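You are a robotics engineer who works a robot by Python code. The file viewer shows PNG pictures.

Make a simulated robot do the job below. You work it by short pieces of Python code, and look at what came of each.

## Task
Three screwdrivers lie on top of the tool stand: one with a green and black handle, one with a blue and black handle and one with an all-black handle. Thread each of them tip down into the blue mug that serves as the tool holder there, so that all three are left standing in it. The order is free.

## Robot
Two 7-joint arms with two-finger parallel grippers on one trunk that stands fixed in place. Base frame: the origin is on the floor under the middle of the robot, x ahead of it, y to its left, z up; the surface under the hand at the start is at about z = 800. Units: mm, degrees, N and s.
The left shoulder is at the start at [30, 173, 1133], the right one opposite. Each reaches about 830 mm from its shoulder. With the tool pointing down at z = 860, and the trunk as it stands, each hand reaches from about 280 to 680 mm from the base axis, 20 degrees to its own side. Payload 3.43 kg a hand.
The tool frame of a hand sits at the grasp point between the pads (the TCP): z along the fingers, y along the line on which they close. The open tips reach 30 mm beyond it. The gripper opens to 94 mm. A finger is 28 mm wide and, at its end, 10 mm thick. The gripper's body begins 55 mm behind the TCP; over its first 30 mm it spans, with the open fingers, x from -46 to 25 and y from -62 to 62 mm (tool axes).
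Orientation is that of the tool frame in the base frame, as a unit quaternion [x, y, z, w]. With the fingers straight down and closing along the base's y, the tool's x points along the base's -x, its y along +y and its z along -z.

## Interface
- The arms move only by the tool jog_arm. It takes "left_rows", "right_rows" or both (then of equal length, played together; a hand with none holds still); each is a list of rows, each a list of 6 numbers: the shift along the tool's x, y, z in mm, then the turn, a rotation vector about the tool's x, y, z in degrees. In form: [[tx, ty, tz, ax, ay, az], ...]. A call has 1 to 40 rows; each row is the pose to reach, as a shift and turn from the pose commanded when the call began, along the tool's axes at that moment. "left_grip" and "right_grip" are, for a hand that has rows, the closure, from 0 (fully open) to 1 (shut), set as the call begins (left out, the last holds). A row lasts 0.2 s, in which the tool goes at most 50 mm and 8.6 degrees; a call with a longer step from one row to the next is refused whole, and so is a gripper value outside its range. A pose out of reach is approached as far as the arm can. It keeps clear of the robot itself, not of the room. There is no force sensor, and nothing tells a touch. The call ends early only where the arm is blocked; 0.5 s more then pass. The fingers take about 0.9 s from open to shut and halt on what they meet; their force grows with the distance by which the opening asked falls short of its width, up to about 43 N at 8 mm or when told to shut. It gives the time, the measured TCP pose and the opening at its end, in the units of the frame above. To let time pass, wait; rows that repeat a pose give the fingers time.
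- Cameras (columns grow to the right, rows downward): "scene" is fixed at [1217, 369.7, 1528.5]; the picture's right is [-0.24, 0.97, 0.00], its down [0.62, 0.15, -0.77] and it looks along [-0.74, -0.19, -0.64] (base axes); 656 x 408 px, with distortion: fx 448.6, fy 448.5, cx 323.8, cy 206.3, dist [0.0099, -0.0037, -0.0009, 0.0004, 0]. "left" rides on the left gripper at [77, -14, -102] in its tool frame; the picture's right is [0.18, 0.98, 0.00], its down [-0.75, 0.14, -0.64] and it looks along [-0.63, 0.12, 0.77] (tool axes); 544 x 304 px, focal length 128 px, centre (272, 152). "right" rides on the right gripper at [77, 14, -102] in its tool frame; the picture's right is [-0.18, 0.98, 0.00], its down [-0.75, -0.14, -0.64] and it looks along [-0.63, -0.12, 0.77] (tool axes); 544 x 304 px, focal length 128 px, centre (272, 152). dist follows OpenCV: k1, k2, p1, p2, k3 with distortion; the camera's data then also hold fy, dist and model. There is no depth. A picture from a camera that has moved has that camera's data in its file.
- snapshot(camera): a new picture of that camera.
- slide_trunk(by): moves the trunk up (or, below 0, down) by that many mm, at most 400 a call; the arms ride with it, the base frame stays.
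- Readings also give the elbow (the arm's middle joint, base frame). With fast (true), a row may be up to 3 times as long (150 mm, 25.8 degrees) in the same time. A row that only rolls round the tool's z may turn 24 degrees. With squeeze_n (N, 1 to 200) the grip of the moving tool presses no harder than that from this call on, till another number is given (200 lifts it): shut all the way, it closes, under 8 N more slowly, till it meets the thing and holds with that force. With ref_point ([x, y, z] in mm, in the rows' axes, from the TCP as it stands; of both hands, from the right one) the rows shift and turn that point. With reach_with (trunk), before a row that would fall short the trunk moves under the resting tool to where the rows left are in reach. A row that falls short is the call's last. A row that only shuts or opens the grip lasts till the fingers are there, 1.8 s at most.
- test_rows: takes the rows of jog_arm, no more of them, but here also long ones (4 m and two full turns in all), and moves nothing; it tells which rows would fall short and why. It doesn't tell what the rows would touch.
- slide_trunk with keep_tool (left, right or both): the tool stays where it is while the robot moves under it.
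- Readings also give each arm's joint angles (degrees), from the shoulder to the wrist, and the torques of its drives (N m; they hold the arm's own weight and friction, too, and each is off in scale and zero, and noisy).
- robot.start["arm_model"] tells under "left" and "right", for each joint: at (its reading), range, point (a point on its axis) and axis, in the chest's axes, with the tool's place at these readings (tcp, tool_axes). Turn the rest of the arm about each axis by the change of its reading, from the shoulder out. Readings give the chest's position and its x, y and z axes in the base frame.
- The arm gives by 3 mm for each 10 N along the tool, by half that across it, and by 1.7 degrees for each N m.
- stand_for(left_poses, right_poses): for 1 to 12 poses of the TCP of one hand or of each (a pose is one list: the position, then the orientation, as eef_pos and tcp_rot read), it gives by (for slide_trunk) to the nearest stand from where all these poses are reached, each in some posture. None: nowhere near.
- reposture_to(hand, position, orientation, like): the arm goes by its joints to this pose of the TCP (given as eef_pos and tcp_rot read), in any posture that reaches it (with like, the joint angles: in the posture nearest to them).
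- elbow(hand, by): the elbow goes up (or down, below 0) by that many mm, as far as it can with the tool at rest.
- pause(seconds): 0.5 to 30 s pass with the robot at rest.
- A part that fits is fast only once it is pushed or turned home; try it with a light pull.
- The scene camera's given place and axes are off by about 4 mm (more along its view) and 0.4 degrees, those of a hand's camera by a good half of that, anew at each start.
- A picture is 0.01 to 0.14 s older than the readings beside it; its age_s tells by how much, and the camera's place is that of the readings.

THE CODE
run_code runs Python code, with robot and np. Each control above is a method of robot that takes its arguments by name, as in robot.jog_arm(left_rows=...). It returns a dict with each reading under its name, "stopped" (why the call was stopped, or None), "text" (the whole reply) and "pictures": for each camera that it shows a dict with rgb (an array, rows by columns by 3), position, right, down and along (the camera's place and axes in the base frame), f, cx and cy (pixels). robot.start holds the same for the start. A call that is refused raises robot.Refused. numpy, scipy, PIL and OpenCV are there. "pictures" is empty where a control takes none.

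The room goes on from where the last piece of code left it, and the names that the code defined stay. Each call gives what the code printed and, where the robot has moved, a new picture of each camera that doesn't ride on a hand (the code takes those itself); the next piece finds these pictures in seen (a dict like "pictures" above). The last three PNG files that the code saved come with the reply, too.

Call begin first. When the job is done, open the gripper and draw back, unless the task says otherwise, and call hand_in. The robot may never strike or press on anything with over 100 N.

Request:
begin()

```text
The code runs in /workdir/runs/start0.
time_s: 0.0
left_eef_pos: [387.2, 350.7, 1129.7]
left_tcp_rot: [0.001, 1.0, 0.0, 0.001]
left_width: 93.7
left_joint angles: [13.2, 7.8, -2.3, 101.6, -20.8, 66.5, -7.8]
left_joint torques: [-2.77, -9.47, 1.32, -5.35, -0.1, 0.08, 0.0]
left_elbow: [102.4, 300.5, 1421.6]
right_eef_pos: [489.3, 6.0, 1118.6]
right_tcp_rot: [0.0, 1.0, 0.0, 0.0]
right_width: 93.9
right_joint angles: [-28.5, 40.3, -2.4, 77.1, -17.1, 72.5, 33.2]
right_joint torques: [-3.73, -15.41, 2.7, -4.13, -0.23, -0.27, 0.33]
right_elbow: [236.3, -149.0, 1381.6]
trunk travel left (down, up): [-250.0, 160.0]
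chest position: [0.5, -0.8, 1132.9]
chest axes: [[1.0, 0.0, 0.0], [0.0, 1.0, 0.0], [0.0, 0.0, 1.0]]
at 0 s; pictures: scene
```

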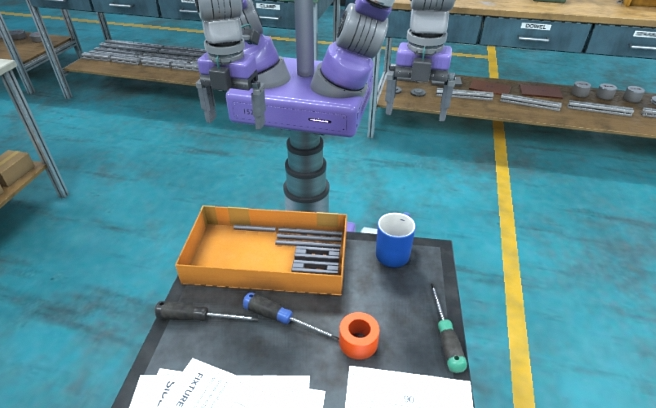

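```python
import json
from PIL import Image
s=robot.start
for k,v in s.items():
    if k!='pictures': print(k, v)
for c,p in s['pictures'].items():
    print(c,{k:v for k,v in p.items() if k!='rgb'})
sc=s['pictures']['scene']
Image.fromarray(sc['rgb']).crop((110,180,510,408)).resize((1600,912),Image.BICUBIC).save('sc.png')
for c in ['left','right']:
    r=robot.snapshot(camera=c)
    p=r['pictures'][c]
    print({k:v for k,v in p.items() if k!='rgb'})
    Image.fromarray(p['rgb']).resize((1088*1,608),Image.BICUBIC).save(c+'.png')
```

```text
stopped None
text time_s: 0.0
left_eef_pos: [387.2, 350.7, 1129.7]
left_tcp_rot: [0.001, 1.0, 0.0, 0.001]
left_width: 93.7
left_joint angles: [13.2, 7.8, -2.3, 101.6, -20.8, 66.5, -7.8]
left_joint torques: [-2.77, -9.47, 1.32, -5.35, -0.1, 0.08, 0.0]
left_elbow: [102.4, 300.5, 1421.6]
right_eef_pos: [489.3, 6.0, 1118.6]
right_tcp_rot: [0.0, 1.0, 0.0, 0.0]
right_width: 93.9
right_joint angles: [-28.5, 40.3, -2.4, 77.1, -17.1, 72.5, 33.2]
right_joint torques: [-3.73, -15.41, 2.7, -4.13, -0.23, -0.27, 0.33]
right_elbow: [236.3, -149.0, 1381.6]
trunk travel left (down, up): [-250.0, 160.0]
chest position: [0.5, -0.8, 1132.9]
chest axes: [[1.0, 0.0, 0.0], [0.0, 1.0, 0.0], [0.0, 0.0, 1.0]]
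time_s 0.0
left_eef_pos [387.2, 350.7, 1129.7]
left_tcp_rot [0.001, 1.0, 0.0, 0.001]
left_width 93.7
left_joint angles [13.2, 7.8, -2.3, 101.6, -20.8, 66.5, -7.8]
left_joint torques [-2.77, -9.47, 1.32, -5.35, -0.1, 0.08, 0.0]
left_elbow [102.4, 300.5, 1421.6]
right_eef_pos [489.3, 6.0, 1118.6]
right_tcp_rot [0.0, 1.0, 0.0, 0.0]
right_width 93.9
right_joint angles [-28.5, 40.3, -2.4, 77.1, -17.1, 72.5, 33.2]
right_joint torques [-3.73, -15.41, 2.7, -4.13, -0.23, -0.27, 0.33]
right_elbow [236.3, -149.0, 1381.6]
trunk travel left (down, up) [-250.0, 160.0]
chest position [0.5, -0.8, 1132.9]
chest axes [[1.0, 0.0, 0.0], [0.0, 1.0, 0.0], [0.0, 0.0, 1.0]]
arm_model {'left': {'at': [13.21, 7.79, -2.35, 101.62, -20.77, 66.46, -7.84], 'range': [[-129.0, 129.0], [-84.0, 118.0], [-147.0, 147.0], [2.0, 147.0], [-164.0, 164.0], [-115.0, 115.0], [-172.0, 172.0]], 'point': [[30.0, 119.2, -148.5], [30.0, 173.4, 0.0], [42.8, 209.1, 89.0], [106.4, 299.6, 288.9], [204.3, 325.8, 281.3], [388.2, 351.1, 200.5], [388.2, 351.1, 130.5]], 'axis': [[0.0, 0.3429, 0.9394], [-0.2285, 0.9145, -0.3338], [-0.132, -0.3688, -0.9201], [-0.2678, 0.907, -0.3252], [-0.9083, -0.125, 0.3993], [-0.1364, 0.9907, 0.0], [0.0, 0.0, 1.0]], 'slides': [False, False, False, False, False, False, False], 'tcp': [388.2, 351.1, -4.5], 'tool_axes': [[-1.0, 0.0, 0.0], [0.0, 1.0, 0.0], [0.0, 0.0, -1.0]]}, 'right': {'at': [-28.51, 40.33, -2.44, 77.14, -17.12, 72.52, 33.16], 'range': [[-129.0, 129.0], [-84.0, 118.0], [-147.0, 147.0], [2.0, 147.0], [-164.0, 164.0], [-115.0, 115.0], [-172.0, 172.0]], 'point': [[30.0, -119.2, -148.5], [30.0, -173.4, 0.0], [85.0, -170.7, 79.5], [237.8, -145.4, 247.5], [328.1, -99.0, 251.2], [489.8, 6.5, 190.5], [489.8, 6.5, 120.5]], 'axis': [[0.0, 0.3429, -0.9394], [-0.4773, 0.8254, 0.3013], [0.5687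, 0.0288, 0.8221], [-0.4484, 0.8487, 0.2805], [0.7989, 0.5212, -0.3001], [-0.5465, 0.8375, -0.0003], [0.0004, -0.0001, -1.0]], 'slides': [False, False, False, False, False, False, False], 'tcp': [489.9, 6.5, -14.5], 'tool_axes': [[-1.0, 0.0006, -0.0004], [0.0006, 1.0, -0.0001], [0.0004, -0.0001, -1.0]]}}
scene {'position': array([1217. ,  369.7, 1528.5]), 'right': array([-0.2414,  0.9704,  0.    ]), 'down': array([ 0.6227,  0.1549, -0.7669]), 'along': array([-0.7442, -0.1852, -0.6417]), 'f': 448.6, 'cx': 323.8, 'cy': 206.3, 'fy': 448.5, 'dist': array([ 0.0099, -0.0037, -0.0009,  0.0004,  0.    ]), 'model': 'radial', 'age_s': 0.088}
right {'position': array([ 413.4,   20. , 1218.5]), 'right': array([1.851e-01, 9.827e-01, 2.000e-04]), 'down': array([ 0.7549, -0.1424,  0.6402]), 'along': array([ 0.6292, -0.1184, -0.7682]), 'f': 127.8, 'cx': 272.0, 'cy': 152.0, 'age_s': 0.085}
left {'position': array([ 311.8,  336.1, 1229.3]), 'right': array([-0.1839,  0.9829,  0.    ]), 'down': array([0.7534, 0.1409, 0.6423]), 'along': array([ 0.6314,  0.1182, -0.7664]), 'f': 127.8, 'cx': 272.0, 'cy': 152.0, 'age_s': 0.077}
{'position': array([ 311.8,  336.1, 1229.3]), 'right': array([-0.1839,  0.9829,  0.    ]), 'down': array([0.7534, 0.1409, 0.6423]), 'along': array([ 0.6314,  0.1182, -0.7664]), 'f': 127.8, 'cx': 272.0, 'cy': 152.0, 'age_s': 0.077}
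{'position': array([ 413.4,   20. , 1218.5]), 'right': array([1.851e-01, 9.827e-01, 2.000e-04]), 'down': array([ 0.7549, -0.1424,  0.6402]), 'along': array([ 0.6292, -0.1184, -0.7682]), 'f': 127.8, 'cx': 272.0, 'cy': 152.0, 'age_s': 0.085}
at 0 s; pictures: sc.png, left.png, right.png
```

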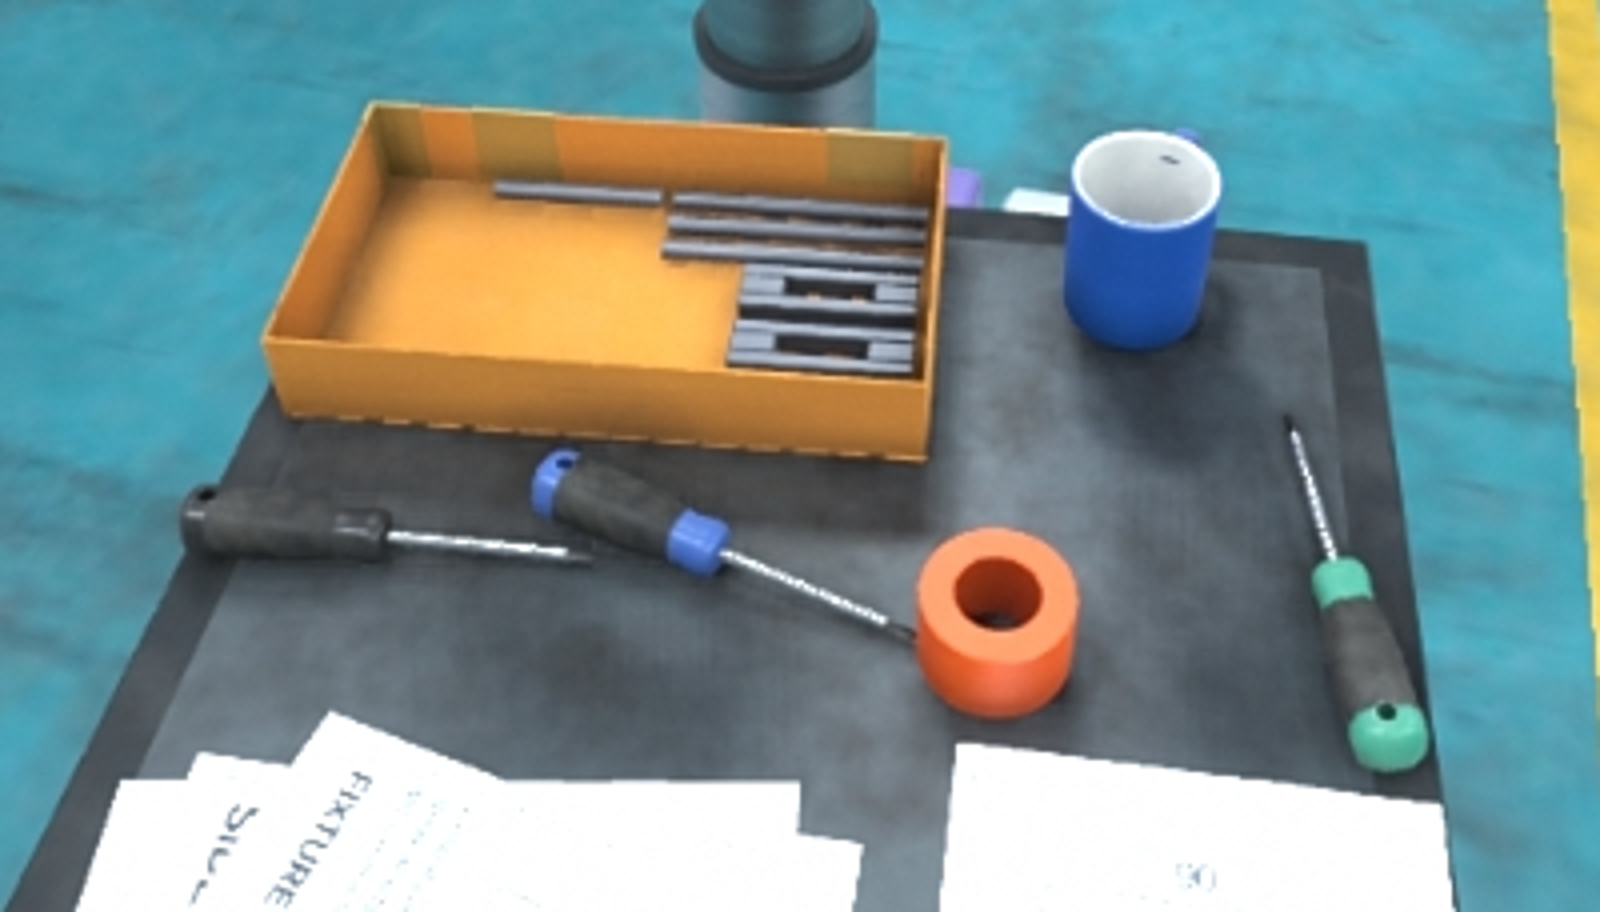

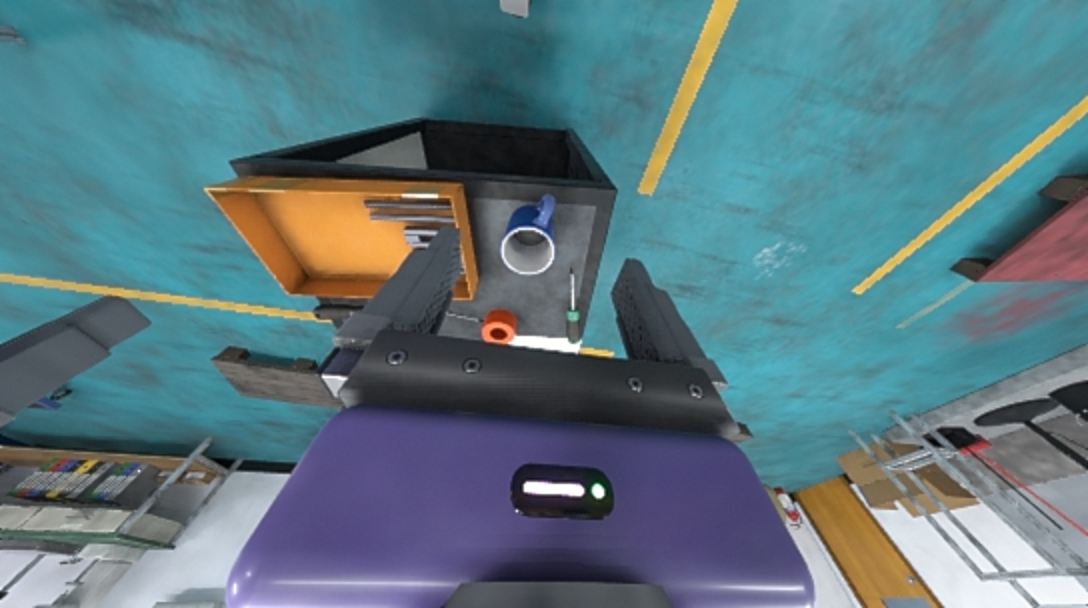

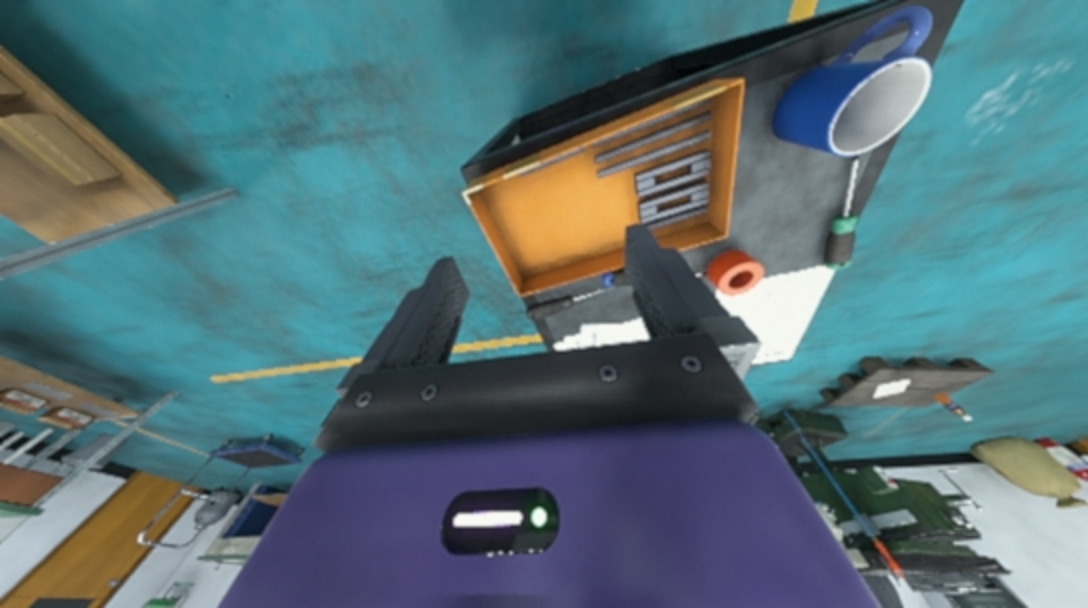

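```python
import cv2
from scipy.spatial.transform import Rotation as Rot
np.set_printoptions(precision=1,suppress=True)
def ray(p,u,v):
    fy=p.get('fy',p['f'])
    if 'dist' in p:
        K=np.array([[p['f'],0,p['cx']],[0,fy,p['cy']],[0,0,1.]])
        x,y=cv2.undistortPoints(np.array([[[u,v]]],float),K,np.array(p['dist'],float))[0,0]
    else:
        x=(u-p['cx'])/p['f'];y=(v-p['cy'])/fy
    d=np.array(p['along'])+x*np.array(p['right'])+y*np.array(p['down'])
    return np.array(p['position'],float),d/np.linalg.norm(d)
def onz(p,u,v,z):
    o,d=ray(p,u,v);return o+d*(z-o[2])/d[2]
def proj(p,X):
    X=np.atleast_2d(X)-p['position']
    z=X@p['along'];x=X@p['right']/z;y=X@p['down']/z
    if 'dist' in p:
        k1,k2,p1,p2,k3=p['dist'];r2=x*x+y*y;c=1+k1*r2+k2*r2**2+k3*r2**3
        x,y=x*c+2*p1*x*y+p2*(r2+2*x*x),y*c+p1*(r2+2*y*y)+2*p2*x*y
    return np.stack([x*p['f']+p['cx'],y*p.get('fy',p['f'])+p['cy']],1)
def tri(obs):
    A=np.zeros((3,3));b=np.zeros(3);rs=[]
    for p,u,v in obs:
        o,d=ray(p,u,v);M=np.eye(3)-np.outer(d,d);A+=M;b+=M@o;rs.append((o,M))
    X=np.linalg.solve(A,b)
    return X,[round(float(np.linalg.norm(M@(X-o))),1) for o,M in rs]
S0=sc;L0=s['pictures']['left'];R0=s['pictures']['right']
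def cs(x,y): return (S0,x/4+110-.375,y/4+180-.375)
def hl(p,x,y): return (p,x/2-.25,y/2-.25)
print('mug top',tri([cs(1146,178),hl(L0,528,250),hl(R0,880,106)]))
print('ring top',tri([cs(998,592),hl(L0,499,332),hl(R0,739,279)]))
print('tray corner',tri([cs(948,138),hl(L0,464,184),hl(R0,745,79)]))
print('tray corner',tri([cs(370,103),hl(L0,206,188),hl(R0,463,191)]))
print('table corner',tri([cs(1366,242),hl(L0,617,189)]))
print('green neck',tri([cs(1333,563),hl(L0,573,310),hl(R0,846,217)]))
for n,(x,y),z in [('black end',(183,520),815),('black neck',(388,535),812),('black tip',(592,558),805),('blue end',(537,478),815),('blue neck',(724,553),812),('blue tip',(916,636),805),('green end',(1392,755),815),('green neck',(1333,563),812),('green tip',(1287,414),805),('mug l',(1071,175),900),('mug r',(1221,182),900)]:
    print(n,onz(*cs(x,y),z))
```

```text
mug top (array([491.2, 348.1, 890. ]), [3.6, 3.3, 5.2])
ring top (array([731.9, 314.3, 836.7]), [1.0, 1.6, 0.9])
tray corner (array([438.5, 237.2, 842.8]), [6.7, 7.7, 5.6])
tray corner (array([ 497.7, -106.4,  852.6]), [2.0, 2.8, 3.1])
table corner (array([410.7, 475.5, 791.4]), [1.2, 1.2])
green neck (array([658.1, 465.7, 812. ]), [1.9, 2.1, 3.4])
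black end [772.1 -78.1 815. ]
black neck [754.4  20.8 812. ]
black tip [738.6 118.9 805. ]
blue end [706.9  79.1 815. ]
blue neck [725.2 181.7 812. ]
blue tip [743.1 280.1 805. ]
green end [757.7 493.7 815. ]
green neck [660.4 465.1 812. ]
green tip [566.2 438.8 805. ]
mug l [515.  310.3 900. ]
mug r [501.6 386.7 900. ]
at 0 s; pictures: none, as the robot has not moved
```

```python
from scipy.optimize import least_squares
AM=s['arm_model']
ST={k:v for k,v in s.items() if k not in('pictures','text','arm_model')}
def upd(r):
    for k,v in r.items():
        if k not in('pictures','text','arm_model'): ST[k]=v
    return r
def pose(h): return np.array(ST[h+'_eef_pos'],float),Rot.from_quat(ST[h+'_tcp_rot']).as_matrix()
def fk(h,q,chest=None,full=False):
    m=AM[h];R=np.eye(3);t=np.zeros(3);pts=[]
    for i in range(7):
        a=np.array(m['axis'][i]);a=a/np.linalg.norm(a);p=np.array(m['point'][i])
        pts.append(R@p+t)
        Ri=Rot.from_rotvec(a*np.radians(q[i]-m['at'][i])).as_matrix()
        t=R@(p-Ri@p)+t;R=R@Ri
    c=np.array(ST['chest position'] if chest is None else chest,float)
    P=R@np.array(m['tcp'])+t+c;Rt=R@np.array(m['tool_axes']).T
    if full: return P,Rt,np.array(pts)+c
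    return P,Rt
def ik(h,P,R,q0,cz=None,margin=3,wreg=0.01):
    chest=None if cz is None else [0.5,-0.8,cz]
    lo,hi=np.array(AM[h]['range']).T;lo=lo+margin;hi=hi-margin
    q0=np.clip(np.array(q0,float),lo+.01,hi-.01)
    def f(q):
        p,r=fk(h,q,chest)
        return np.r_[p-P,200*Rot.from_matrix(r@R.T).as_rotvec(),wreg*(q-q0)]
    o=least_squares(f,q0,bounds=(lo,hi),max_nfev=60)
    return o.x,np.linalg.norm(o.fun[:6])
def unit(v): v=np.array(v,float);return v/np.linalg.norm(v)
def frame(z,x):
    z=unit(z);x=np.array(x,float);x=unit(x-z*(x@z));return np.stack([x,np.cross(z,x),z],1)
def mkrows(h,way,v=30,w=7):
    P0,R0_=pose(h);rows=[];Pa,Ra=P0,R0_
    for Pb,Rb in way:
        Pb=np.array(Pb,float);Rb=Ra if Rb is None else Rb
        rv=Rot.from_matrix(Ra.T@Rb).as_rotvec()
        n=max(1,int(np.ceil(max(np.linalg.norm(Pb-Pa)/v,np.degrees(np.linalg.norm(rv))/w))))
        for i in range(1,n+1):
            P=Pa+(Pb-Pa)*i/n;R=Ra@Rot.from_rotvec(rv*i/n).as_matrix()
            rows.append([float(x) for x in np.r_[R0_.T@(P-P0),np.degrees(Rot.from_matrix(R0_.T@R).as_rotvec())]])
        Pa,Ra=Pb,Rb
    return rows
def show(h):
    P,R=pose(h)
    print(h,'P',P,'z',np.round(R[:,2],3).tolist(),'x',np.round(R[:,0],3).tolist(),'w',ST[h+'_width'],'q',ST[h+'_joint angles'],'chest',ST['chest position'][2],'stop',ST.get('stopped'))
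def go(h,way,v=30,w=7,grip=None,**kw):
    rows=mkrows(h,way,v,w)
    a={h+'_rows':rows}
    if grip is not None:a[h+'_grip']=grip
    r=upd(robot.jog_arm(**a,**kw));show(h);return r
def test(h,way,v=30,w=7):
    r=robot.test_rows(**{h+'_rows':mkrows(h,way,v,w)});print(r['text']);return r
PICS={}
def snap(c,name=None,scale=3,crop=None):
    p=robot.snapshot(camera=c)['pictures'][c];name=name or c;PICS[name]=p
    im=Image.fromarray(p['rgb'])
    if crop: im=im.crop(crop)
    im.resize((im.width*scale,im.height*scale),Image.BICUBIC).save(name+'.png');return p
for n,(x,y),z in [('tray fl',(266,340),847),('tray fr',(932,380),847),('tray bl',(370,103),847),('tray br',(948,138),847),('tray fl b',(288,416),795),('tray fr b',(926,461),795),('tab',(1366,242),795),('tab',(1456,905),795),('tab',(5,905),795),('tab',(270,390),795),('paper',(957,744),795),('paper',(330,712),795)]:
    print(n,onz(*cs(x,y),z))
Rd=frame([0,0,-1],[-1,0,0])
# viewing poses
Rv=frame([0.45,0,-0.89],[0,-1,0])
test('right',[([700,-20,960],Rv)])
Rv2=frame([0.35,0.15,-0.92],[-0.2,1,0])
test('left',[([660,400,980],Rv2)])
```

```text
tray fl [680.4 -75.5 847. ]
tray fr [624.5 261.1 847. ]
tray bl [ 493.1 -107.9  847. ]
tray br [441.3 231.2 847. ]
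tray fl b [685.9 -71.9 795. ]
tray fr b [633.9 261.4 795. ]
tab [414.2 476.3 795. ]
tab [807.9 524.2 795. ]
tab [953.3 -60.4 795. ]
tab [671.8 -89.8 795. ]
paper [786.5 308.7 795. ]
paper [839.5  29.5 795. ]
every row is in reach
every row is in reach
at 0 s; pictures: scene
```

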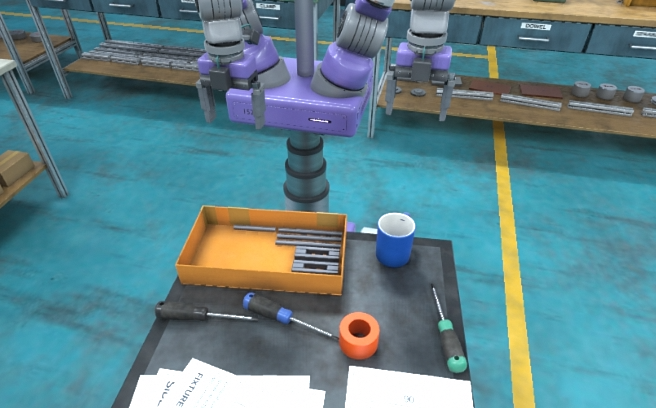

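```python
go('right',[([715,-30,940],Rv)])
go('left',[([670,400,960],Rv2)])
snap('right','R1');snap('left','L1')
```

```text
right P [715.1 -30.8 941.3] z [0.451, -0.0, -0.892] x [-0.001, -1.0, -0.0] w 93.9 q [-9.8, 77.8, 8.8, 37.2, -43.4, 48.2, -59.9] chest 1132.9 stop None
left P [671.3 401.9 958.9] z [0.351, 0.153, -0.924] x [-0.225, 0.971, 0.076] w 93.7 q [21.4, 61.8, 10.6, 43.3, -37.7, 50.2, -82.1] chest 1133.0 stop None
at 6 s; pictures: scene, R1.png, L1.png
```

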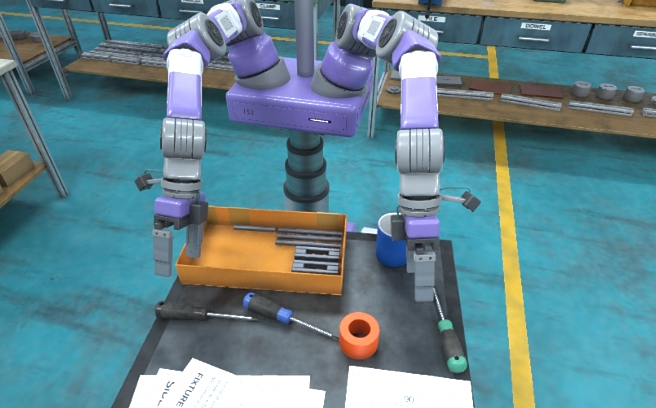

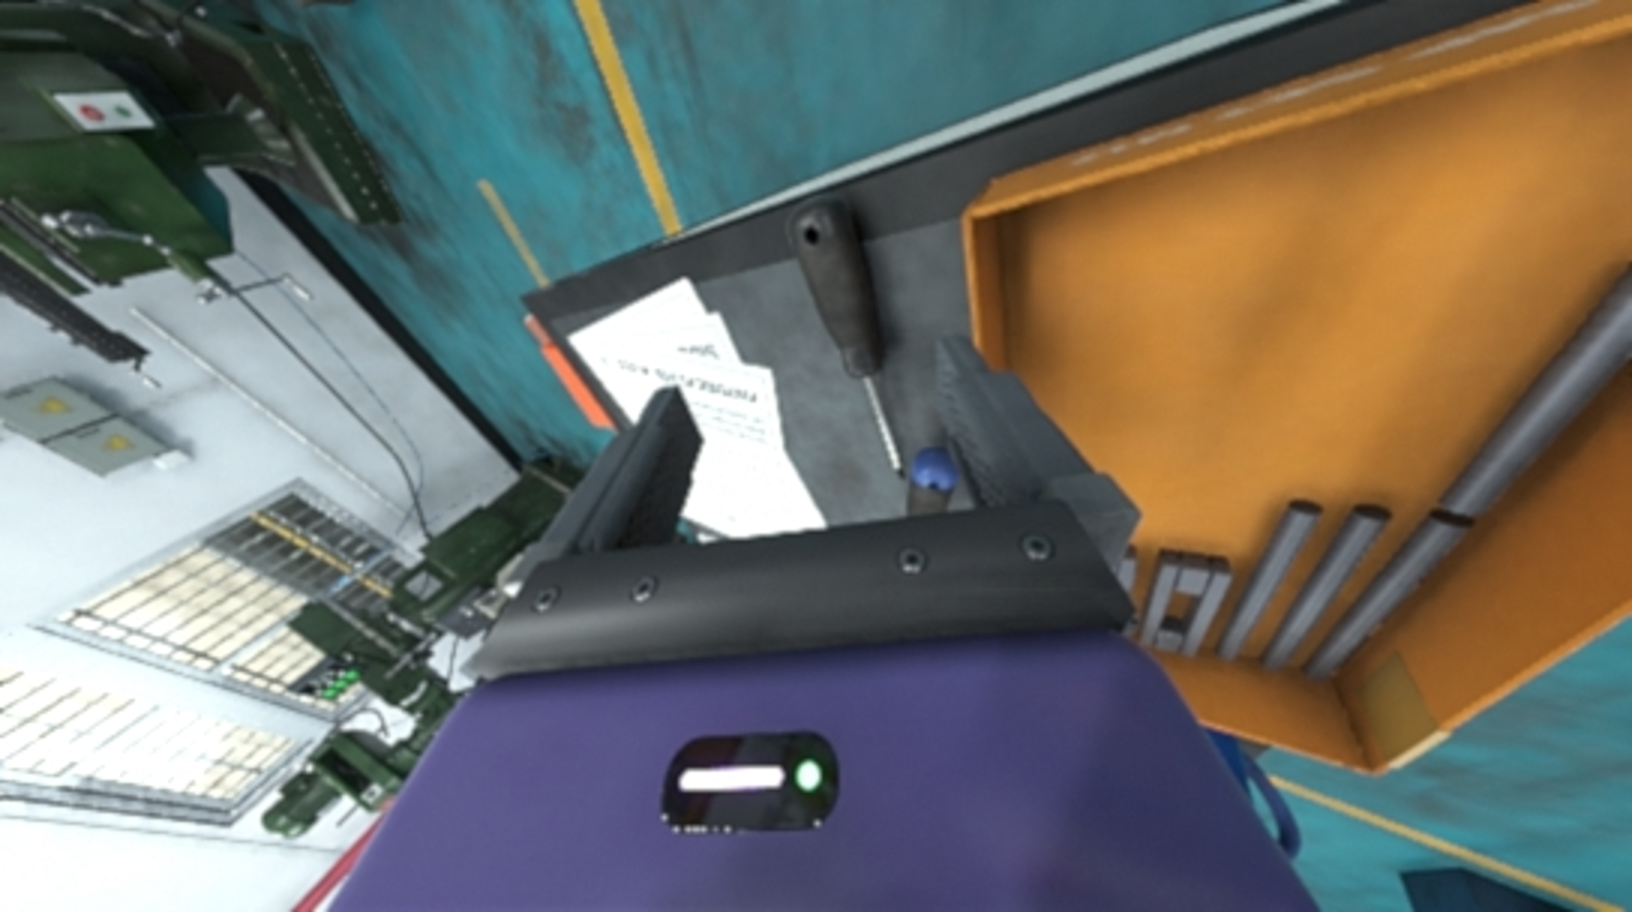

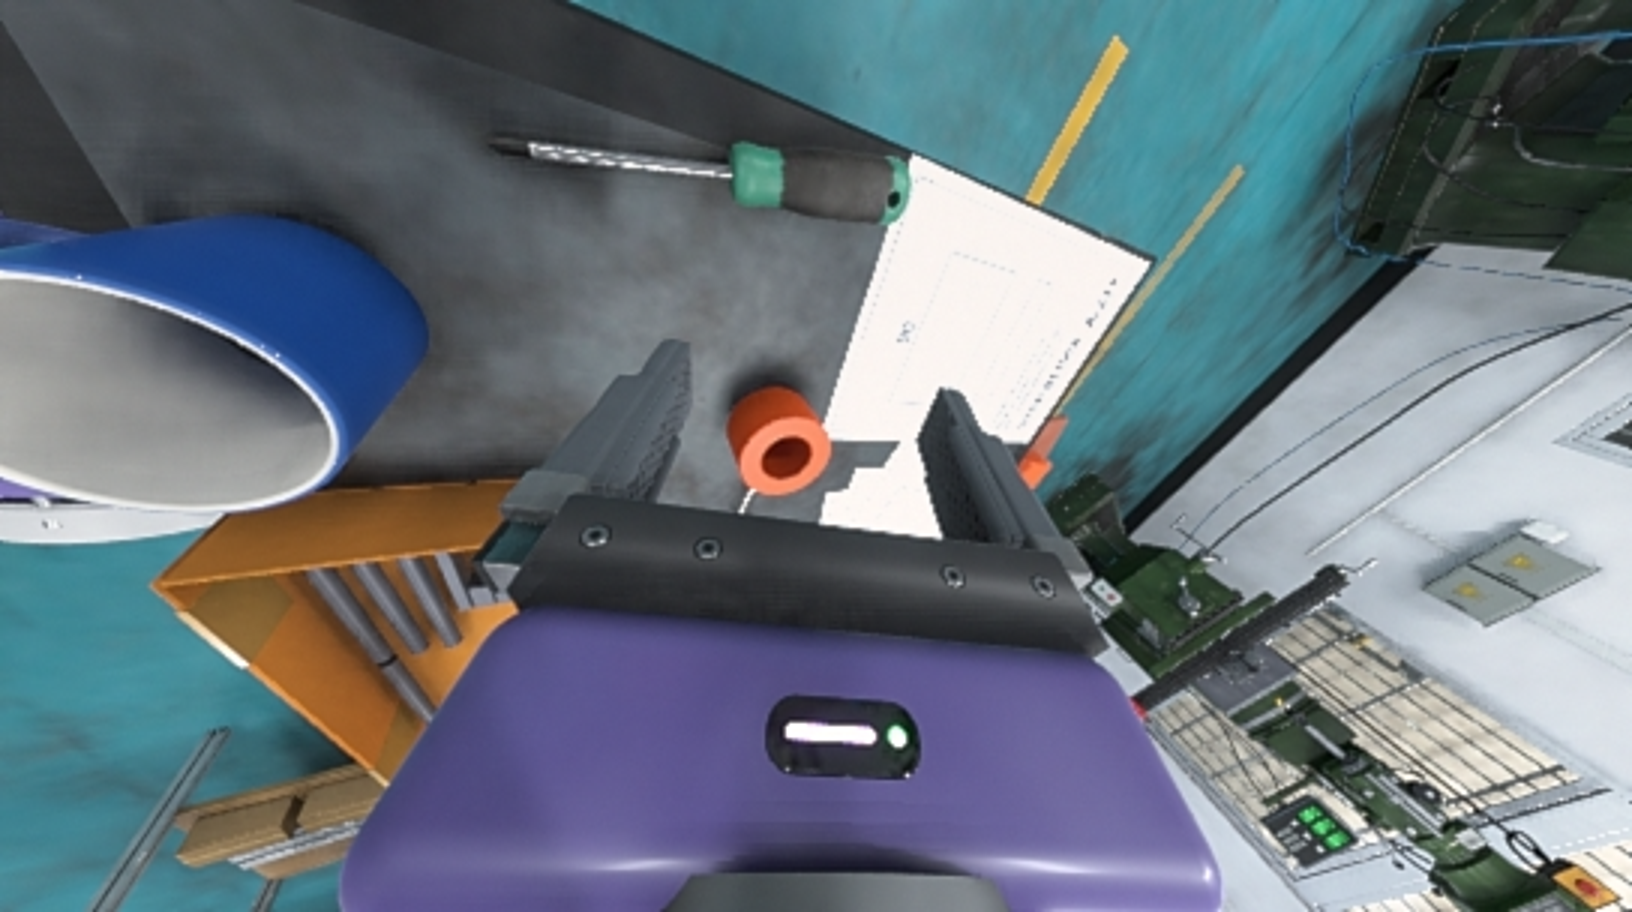

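```python
def h3(n,x,y,k=3): return (PICS[n],(x+.5)/k-.5,(y+.5)/k-.5)
print('black hole',tri([cs(206,494),h3('R1',811,235)]))
print('black neck',tri([cs(388,535),h3('R1',866,377)]))
print('black shaft end',tri([cs(563,553),h3('R1',898,468)]))
print('blue hole',tri([cs(565,463),h3('R1',936,486)]))
print('paper corner',tri([cs(330,712),h3('R1',771,368)]))
print('paper corner',tri([cs(198,752),h3('R1',720,313)]))
print('paper corner',tri([cs(120,780),h3('R1',688,278)]))
print('tray fl',tri([cs(266,340),h3('R1',968,213)]))
print('green hole',tri([cs(1386,711),h3('L1',893,200)]))
print('green neck',tri([cs(1333,560),h3('L1',732,172)]))
print('green shaft end',tri([cs(1294,431),h3('L1',530,150)]))
print('green tip',tri([cs(1287,414),h3('L1',492,145)]))
print('paper corner',tri([cs(1441,803),h3('L1',913,155)]))
print('paper corner',tri([cs(957,744),h3('L1',826,440)]))
print('ring',tri([cs(998,592),h3('L1',786,455)]))
print('tray br',tri([cs(948,138),h3('L1',155,585)]))
for h in('left','right'):
    print(fk(h,ST[h+'_joint angles'])[0],pose(h)[0])
    for q4 in (2,5,10,15,20,25,30):
        q=list(ST[h+'_joint angles']);q[3]=q4
        pts=fk(h,q,full=True)[2];print(q4,round(np.linalg.norm(pts[5]-pts[1]),1),end='; ')
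    print()
```

```text
black hole (array([765.1, -68.1, 829. ]), [1.7, 1.7])
black neck (array([753.7,  21.4, 812. ]), [0.9, 0.9])
black shaft end (array([738.6, 105.6, 806.6]), [1.8, 1.8])
blue hole (array([703. ,  95.2, 828.7]), [1.6, 1.6])
paper corner (array([841.7,  29.6, 797.7]), [1.4, 1.4])
paper corner (array([874.2, -17.2, 799.2]), [1.1, 1.1])
paper corner (array([894. , -43.9, 798.7]), [1.3, 1.3])
tray fl (array([684.8, -73.8, 851.2]), [1.5, 1.5])
green hole (array([745.1, 488.1, 827.5]), [0.5, 0.5])
green neck (array([659.2, 465.8, 812.6]), [0.8, 0.8])
green shaft end (array([576.1, 442.4, 804.4]), [0.7, 0.7])
green tip (array([562.4, 438.5, 801.1]), [0.7, 0.7])
paper corner (array([764.7, 517.1, 797.8]), [0.6, 0.6])
paper corner (array([790.2, 309.4, 801.1]), [0.2, 0.2])
ring (array([734.2, 315.3, 839.2]), [0.0, 0.0])
tray br (array([452.2, 233.1, 857.4]), [0.6, 0.6])
[671.1 401.1 957.6] [671.3 401.9 958.9]
2 621.3; 5 622.6; 10 624.0; 15 624.1; 20 623.0; 25 620.8; 30 617.4; 
[715.7 -31.8 941. ] [715.1 -31.  941.7]
2 621.2; 5 622.5; 10 623.9; 15 624.0; 20 622.9; 25 620.7; 30 617.3;
at 6 s; pictures: none, as the robot has not moved
```

```python
go('left',[([560,350,990],frame([0,0,-1],[-1,0,0]))])
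go('right',[([700,120,930],frame([0.45,0.1,-0.89],[0,-1,0]))])
snap('right','R2');snap('left','L2')
```

```text
left P [560.6 349.  989.5] z [-0.002, -0.002, -1.0] x [-1.0, 0.0, 0.002] w 93.7 q [13.7, 47.0, -2.9, 64.4, -19.2, 64.5, -7.7] chest 1132.9 stop None
right P [703.5  65.5 934.1] z [0.453, 0.061, -0.889] x [0.028, -0.998, -0.054] w 93.9 q [-18.1, 90.3, 11.0, 17.1, -40.2, 55.5, -61.3] chest 1130.3 stop None
at 10 s; pictures: scene, R2.png, L2.png
```

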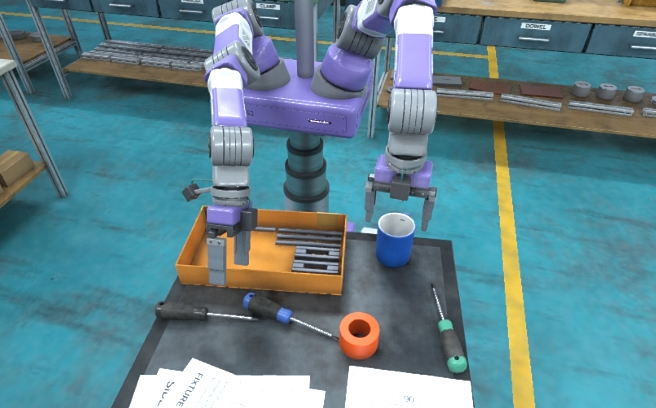

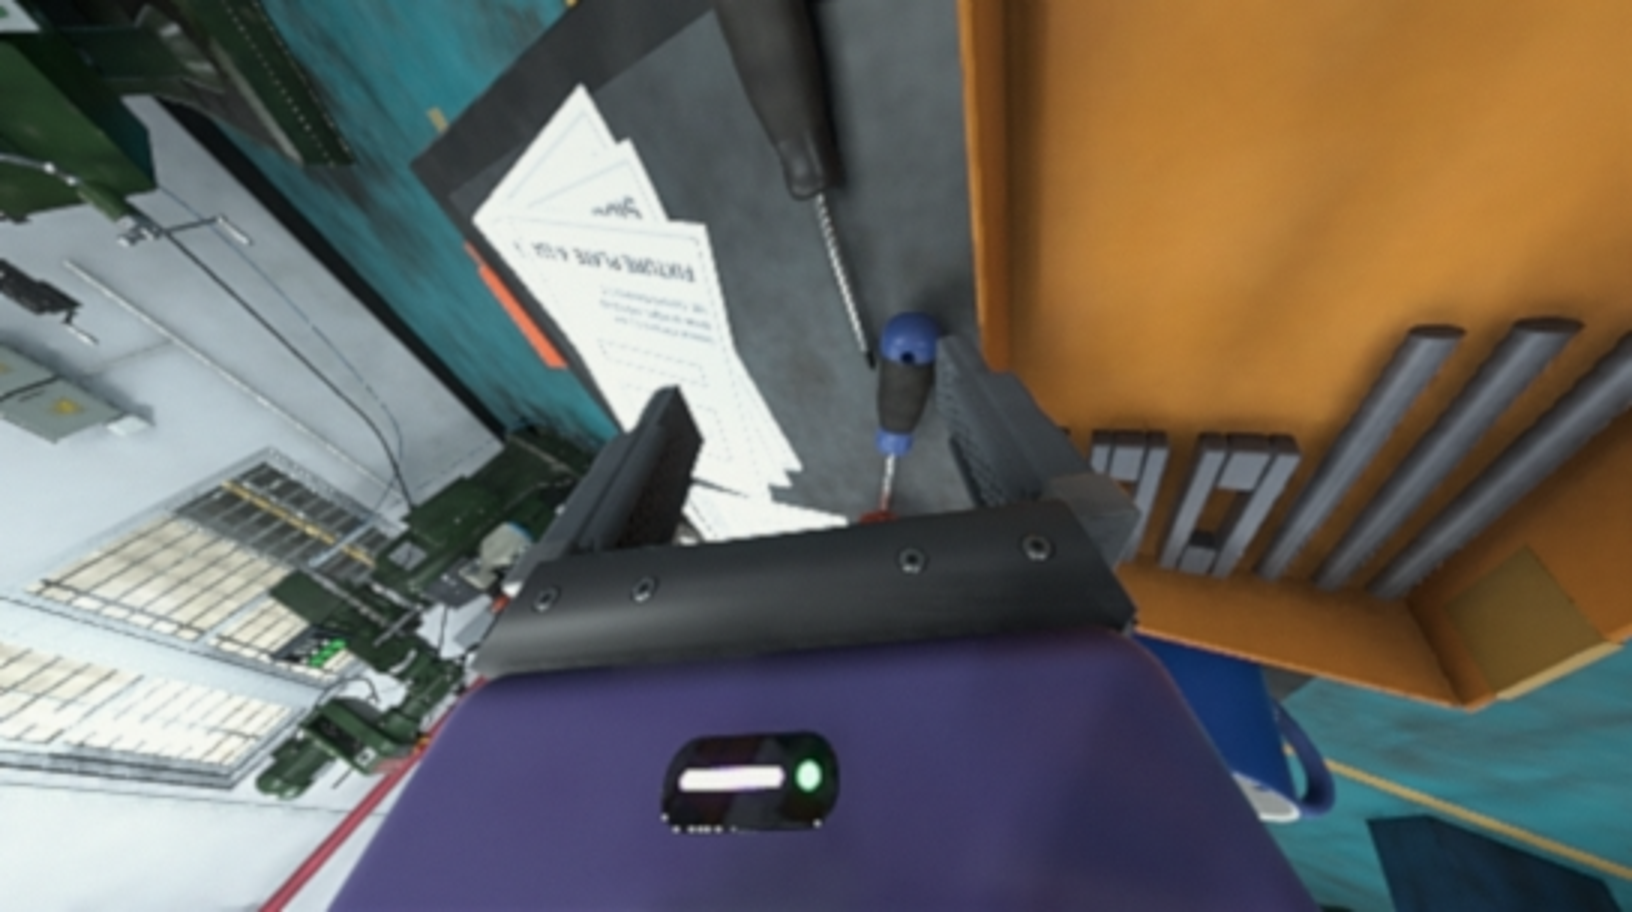

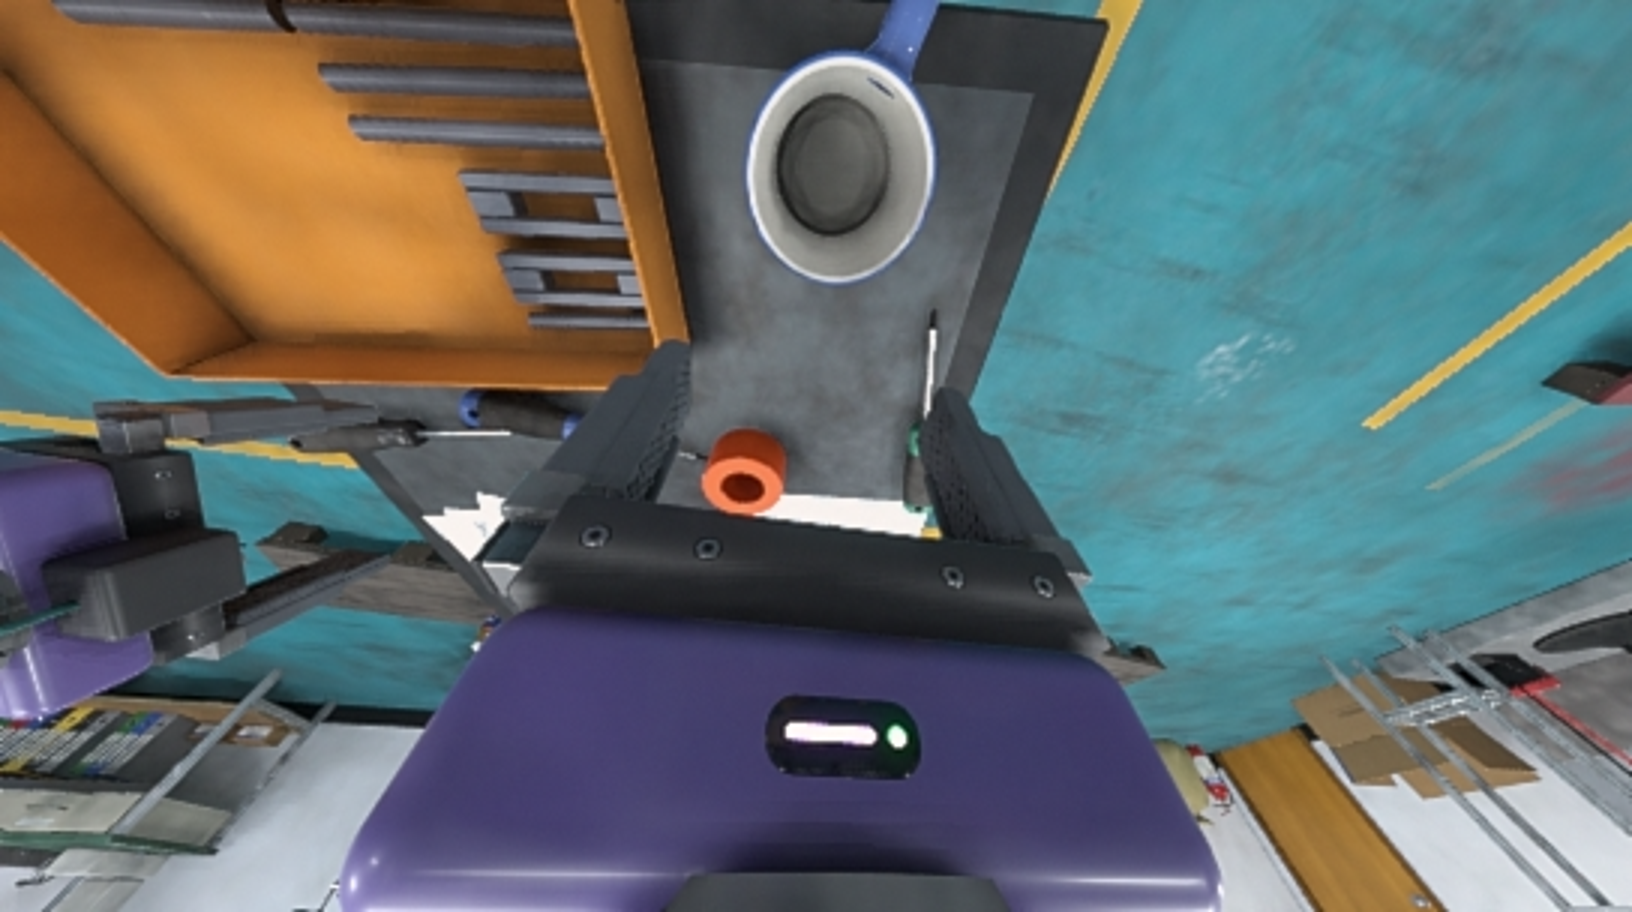

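```python
obs=[h3('L2',*p) for p in [(748,170),(936,165),(845,50),(838,283),(770,95),(915,92),(772,250),(910,245)]]
obs+=[h3('L1',*p) for p in [(0,268),(100,283),(200,317),(300,378),(341,445),(300,495),(220,513),(100,503)]]
obs+=[cs(*p) for p in [(1071,175),(1221,182),(1146,130),(1146,227)]]
def f(v):
    return [np.linalg.norm(onz(*o,v[2])[:2]-v[:2])-v[3] for o in obs]
o=least_squares(f,[491,348,892,40]);print('mug rim',o.x,o.fun)
for z in (800,805,810):
    P=np.array([onz(*h3('L2',*p),z) for p in [(777,165),(890,165),(835,93),(831,236)]]);print(P.mean(0),np.linalg.norm(P[0]-P[1]),np.linalg.norm(P[2]-P[3]))
print('blue hole',tri([cs(565,463),h3('R1',936,486),h3('R2',908,357),h3('L2',472,408)]))
print('blue neck',tri([cs(724,553),h3('R2',892,455)]))
print('black neck',tri([cs(388,535),h3('R1',866,377),h3('R2',818,195),h3('L2',420,434)]))
print('black shaft end',tri([cs(563,553),h3('R1',898,468),h3('R2',867,350),h3('L2',510,433)]))
print('blue shaft end',tri([cs(886,622),h3('L2',680,453)]))
# overlay finger model on left picture
from PIL import ImageDraw
p=PICS['L2'];P,R=pose('left')
im=Image.fromarray(p['rgb']).resize((544*6,304*6),Image.BICUBIC);d=ImageDraw.Draw(im)
for sg in(-1,1):
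  for z in (30,0,-30):
    pts=[P+R@np.array([x,sg*y,z]) for x,y in[(14,47),(14,57),(-14,57),(-14,47),(14,47)]]
    uv=(proj(p,pts)+.5)*6;d.line([tuple(a) for a in uv],fill=(255,0,0),width=2)
im.crop((900,600,2300,1250)).save('ov.png')
```

```text
mug rim [496.6 346.9 892.3  38.9] [ 0.1  1.1  0.9  0.3  0.5  0.6  0.6  1.3 -0.6 -0.7 -1.4 -1.9 -1.  -0.2
  0.6 -0.2 -0.2  1.2 -2.6  1.5]
[495.2 346.7 800. ] 68.44047006183185 69.4930274181047
[495.  346.5 805. ] 67.26693662455762 68.30144601518795
[494.8 346.3 810. ] 66.09340318728344 67.10986461227125
blue hole (array([701.8,  93.5, 828.5]), [2.3, 2.3, 1.5, 3.7])
blue neck (array([723.8, 183.7, 814. ]), [2.9, 2.9])
black neck (array([752.4,  19.8, 811.1]), [1.2, 2.5, 1.6, 1.3])
black shaft end (array([736.8, 102.7, 808.7]), [4.5, 1.8, 1.2, 4.2])
blue shaft end (array([736.5, 256.1, 804. ]), [8.6, 8.6])
at 10 s; pictures: ov.png
```

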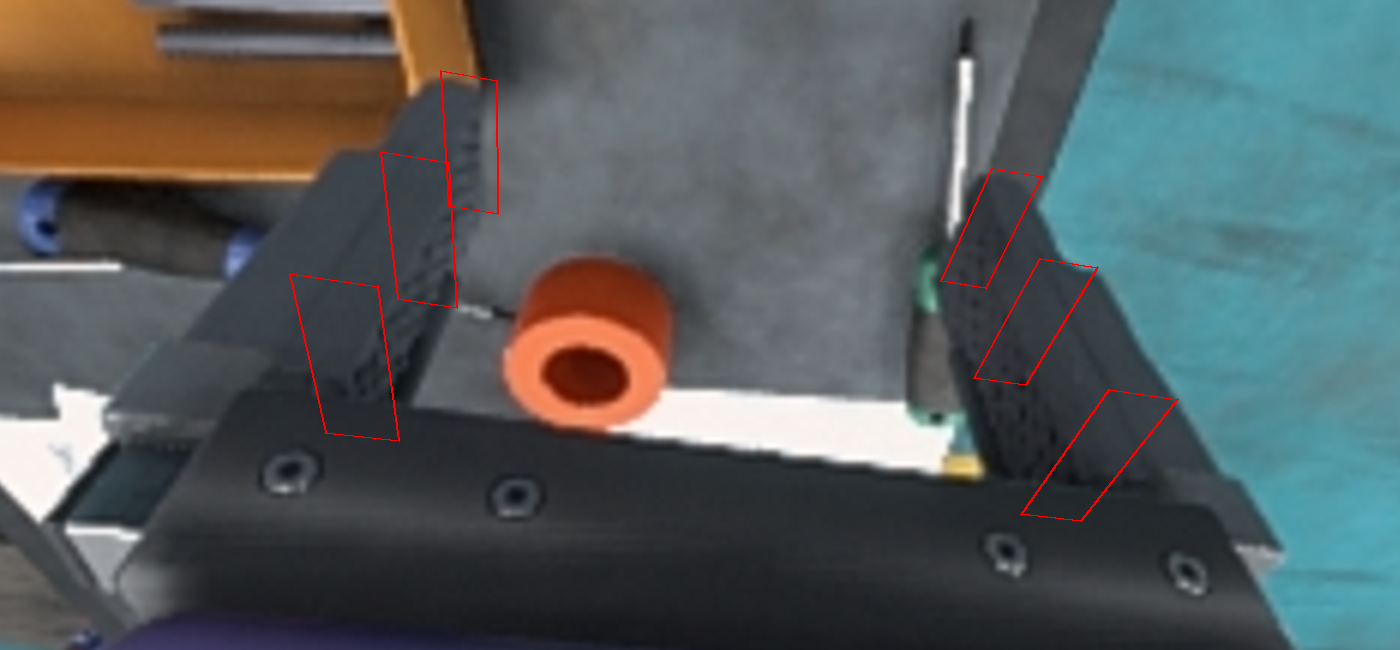

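```python
go('right',[([600,-20,1050],frame([0.3,0,-0.95],[-1,-1,0])),([480,-120,1100],Rd)])
# green profile from L1
tipG=np.array([562.4,438.5,801.1]);neckG=np.array([659.2,465.8,812.6]);aG=unit([0.963,0.27,0.05])
def axdist(o_,A,a):
    o,d=ray(*o_);n=unit(np.cross(a,d));dist=(o-A)@n
    M=np.stack([a,-d,n],1);t=np.linalg.solve(M,o-A);return round(t[0],1),round(dist,1)
for pt in [(735,145),(735,203),(755,143),(755,208),(780,149),(780,208),(795,149),(795,211),(820,150),(820,218),(850,153),(850,223),(880,156),(880,225),(900,160),(900,217),(911,185)]:
    print(pt,axdist(h3('L1',*pt),neckG,aG))
Image.fromarray(PICS['L1']['rgb']).crop((150,30,320,90)).resize((1530,540),Image.BICUBIC).save('g.png')
```

```text
right P [ 481.2 -120.3 1098.4] z [-0.006, 0.004, -1.0] x [-1.0, -0.004, 0.006] w 93.9 q [-16.5, 29.6, -4.5, 91.0, -18.9, 65.4, 21.2] chest 1133.3 stop None
(735, 145) (np.float64(2.0), np.float64(11.7))
(735, 203) (np.float64(1.5), np.float64(-12.2))
(755, 143) (np.float64(11.8), np.float64(13.6))
(755, 208) (np.float64(12.1), np.float64(-13.6))
(780, 149) (np.float64(24.7), np.float64(12.8))
(780, 208) (np.float64(25.9), np.float64(-12.4))
(795, 149) (np.float64(32.6), np.float64(13.7))
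(795, 211) (np.float64(34.6), np.float64(-13.1))
(820, 150) (np.float64(46.1), np.float64(14.9))
(820, 218) (np.float64(49.6), np.float64(-15.2))
(850, 153) (np.float64(63.3), np.float64(15.7))
(850, 223) (np.float64(68.6), np.float64(-16.3))
(880, 156) (np.float64(81.3), np.float64(16.5))
(880, 225) (np.float64(88.6), np.float64(-15.8))
(900, 160) (np.float64(94.2), np.float64(16.2))
(900, 217) (np.float64(101.6), np.float64(-10.7))
(911, 185) (np.float64(105.0), np.float64(5.6))
at 14 s; pictures: scene, g.png
```

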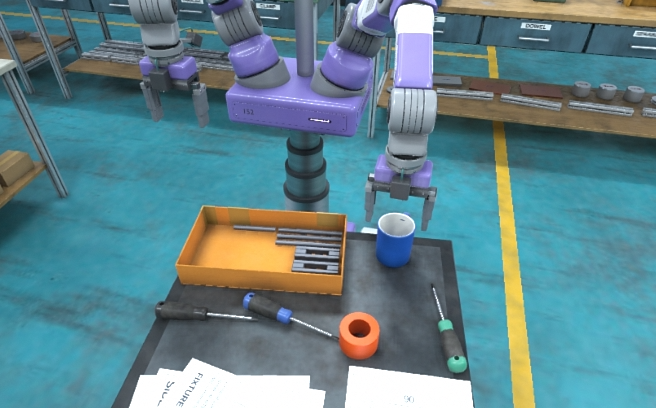

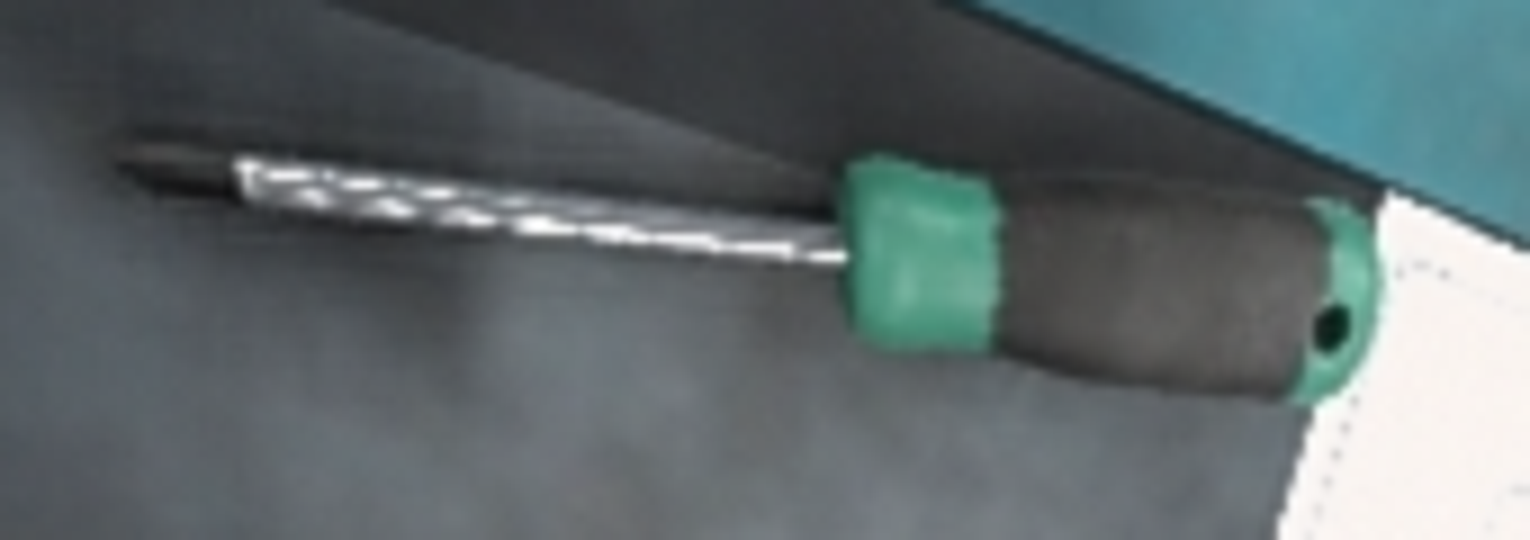

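```python
MUG=np.array([496.,346.8,803.]);RIM=892.3
def eaz(d): return np.array([np.cos(np.radians(d)),np.sin(np.radians(d)),0])
Z=np.array([0,0,1.])
def sn(d): return np.sin(np.radians(d))
def cn(d): return np.cos(np.radians(d))
def ins_pose(al,lean,beta,naz,sx,sg=172,up=0,r0=8):
    a=eaz(al)*sn(lean)+Z*cn(lean);tip=MUG+r0*eaz(al)+up*a
    n=eaz(naz);n=unit(n-a*(n@a))
    z=-cn(beta)*a+sn(beta)*n;x=sx*(-sn(beta)*a-cn(beta)*n)
    return tip+sg*a,frame(z,x)
qR=ST['right_joint angles'];qL=ST['left_joint angles']
for beta in (30,45):
  for al in (288,168,340,228):
    for sx in (1,-1):
        out=[]
        for up in (0,120):
            P,R=ins_pose(al,16,beta,48,sx,up=up)
            best=min([ik('right',P,R,[-50,70,0,50,-20,50,q7],cz=1180) for q7 in(-150,0,150)],key=lambda t:t[1])
            out.append((best[0].round(0),round(best[1],1)))
        print(beta,al,sx,out)
```

```text
30 288 1 [(array([-30.,  76.,  10.,  68., -16.,  14.,  -1.]), np.float64(0.0)), (array([-30.,  62.,  12.,  72., -12.,  25.,  -3.]), np.float64(0.0))]
30 288 -1 [(array([-33.,  76.,   6.,  68.,  -1.,  14., 168.]), np.float64(0.0)), (array([-33.,  61.,   5.,  72.,   0.,  24., 168.]), np.float64(0.0))]
30 168 1 [(array([-69.,  83., -26.,  68., -15.,  15.,  25.]), np.float64(0.0)), (array([-72.,  69., -21.,  71., -23.,  26.,  27.]), np.float64(0.0))]
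30 168 -1 [(array([-77.,  89., -41.,  68.,  34.,  16., 169.]), np.float64(0.0)), (array([ -68.,   68.,  -14.,   71.,  -36.,   28., -144.]), np.float64(0.0))]
30 340 1 [(array([-38., 100., -15.,  13.,  19.,  56., -12.]), np.float64(14.5)), (array([-40.,  90., -25.,  13.,  29.,  64., -12.]), np.float64(29.9))]
30 340 -1 [(array([-40., 100., -25.,  13.,  30.,  57., 166.]), np.float64(14.6)), (array([-41.,  90., -37.,  13.,  41.,  64., 166.]), np.float64(30.0))]
30 228 1 [(array([-56.,  73., -16.,  86.,  -5.,  -9.,   7.]), np.float64(0.0)), (array([-60.,  55., -17.,  97.,  -9.,  -1.,  10.]), np.float64(0.0))]
30 228 -1 [(array([-53.,  72., -12.,  86.,  10.,  -9., 169.]), np.float64(0.0)), (array([-60.,  55., -16.,  97.,  11.,  -1., 169.]), np.float64(0.0))]
45 288 1 [(array([-30.,  74.,   7.,  80., -18., -12.,   3.]), np.float64(0.0)), (array([-28.,  59.,  11.,  86., -18.,  -1.,   3.]), np.float64(0.0))]
45 288 -1 [(array([ -34.,   74.,    1.,   80.,  -30.,  -13., -161.]), np.float64(0.0)), (array([ -28.,   59.,   10.,   86.,  -33.,   -1., -162.]), np.float64(0.0))]
45 168 1 [(array([-44.,  80.,  14.,  80.,  50., -35., -77.]), np.float64(0.0)), (array([ -67.,   65.,  -12.,   86., -102.,   18.,   99.]), np.float64(0.0))]
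45 168 -1 [(array([-73.,  84., -30.,  80.,  25., -12., 169.]), np.float64(0.0)), (array([ -71.,   66.,  -18.,   86., -100.,   14.,  -78.]), np.float64(0.0))]
45 340 1 [(array([-31.,  87.,  13.,  45., -13.,  25.,  -6.]), np.float64(0.0)), (array([-33.,  83.,  13.,  30.,  -9.,  44.,  -8.]), np.float64(0.0))]
45 340 -1 [(array([-33.,  86.,   8.,  45.,  -2.,  25., 168.]), np.float64(0.0)), (array([-35.,  82.,   6.,  30.,   0.,  44., 169.]), np.float64(0.0))]
45 228 1 [(array([-53.,  75., -13.,  93.,   1., -33.,  -2.]), np.float64(0.0)), (array([-59.,  56., -16., 106.,   1., -26.,  -0.]), np.float64(0.0))]
45 228 -1 [(array([-45.,  74.,  -3.,  93.,   6., -34., 164.]), np.float64(0.0)), (array([-53.,  55.,  -8., 106.,   9., -27., 166.]), np.float64(0.0))]
at 14 s; pictures: none, as the robot has not moved
```

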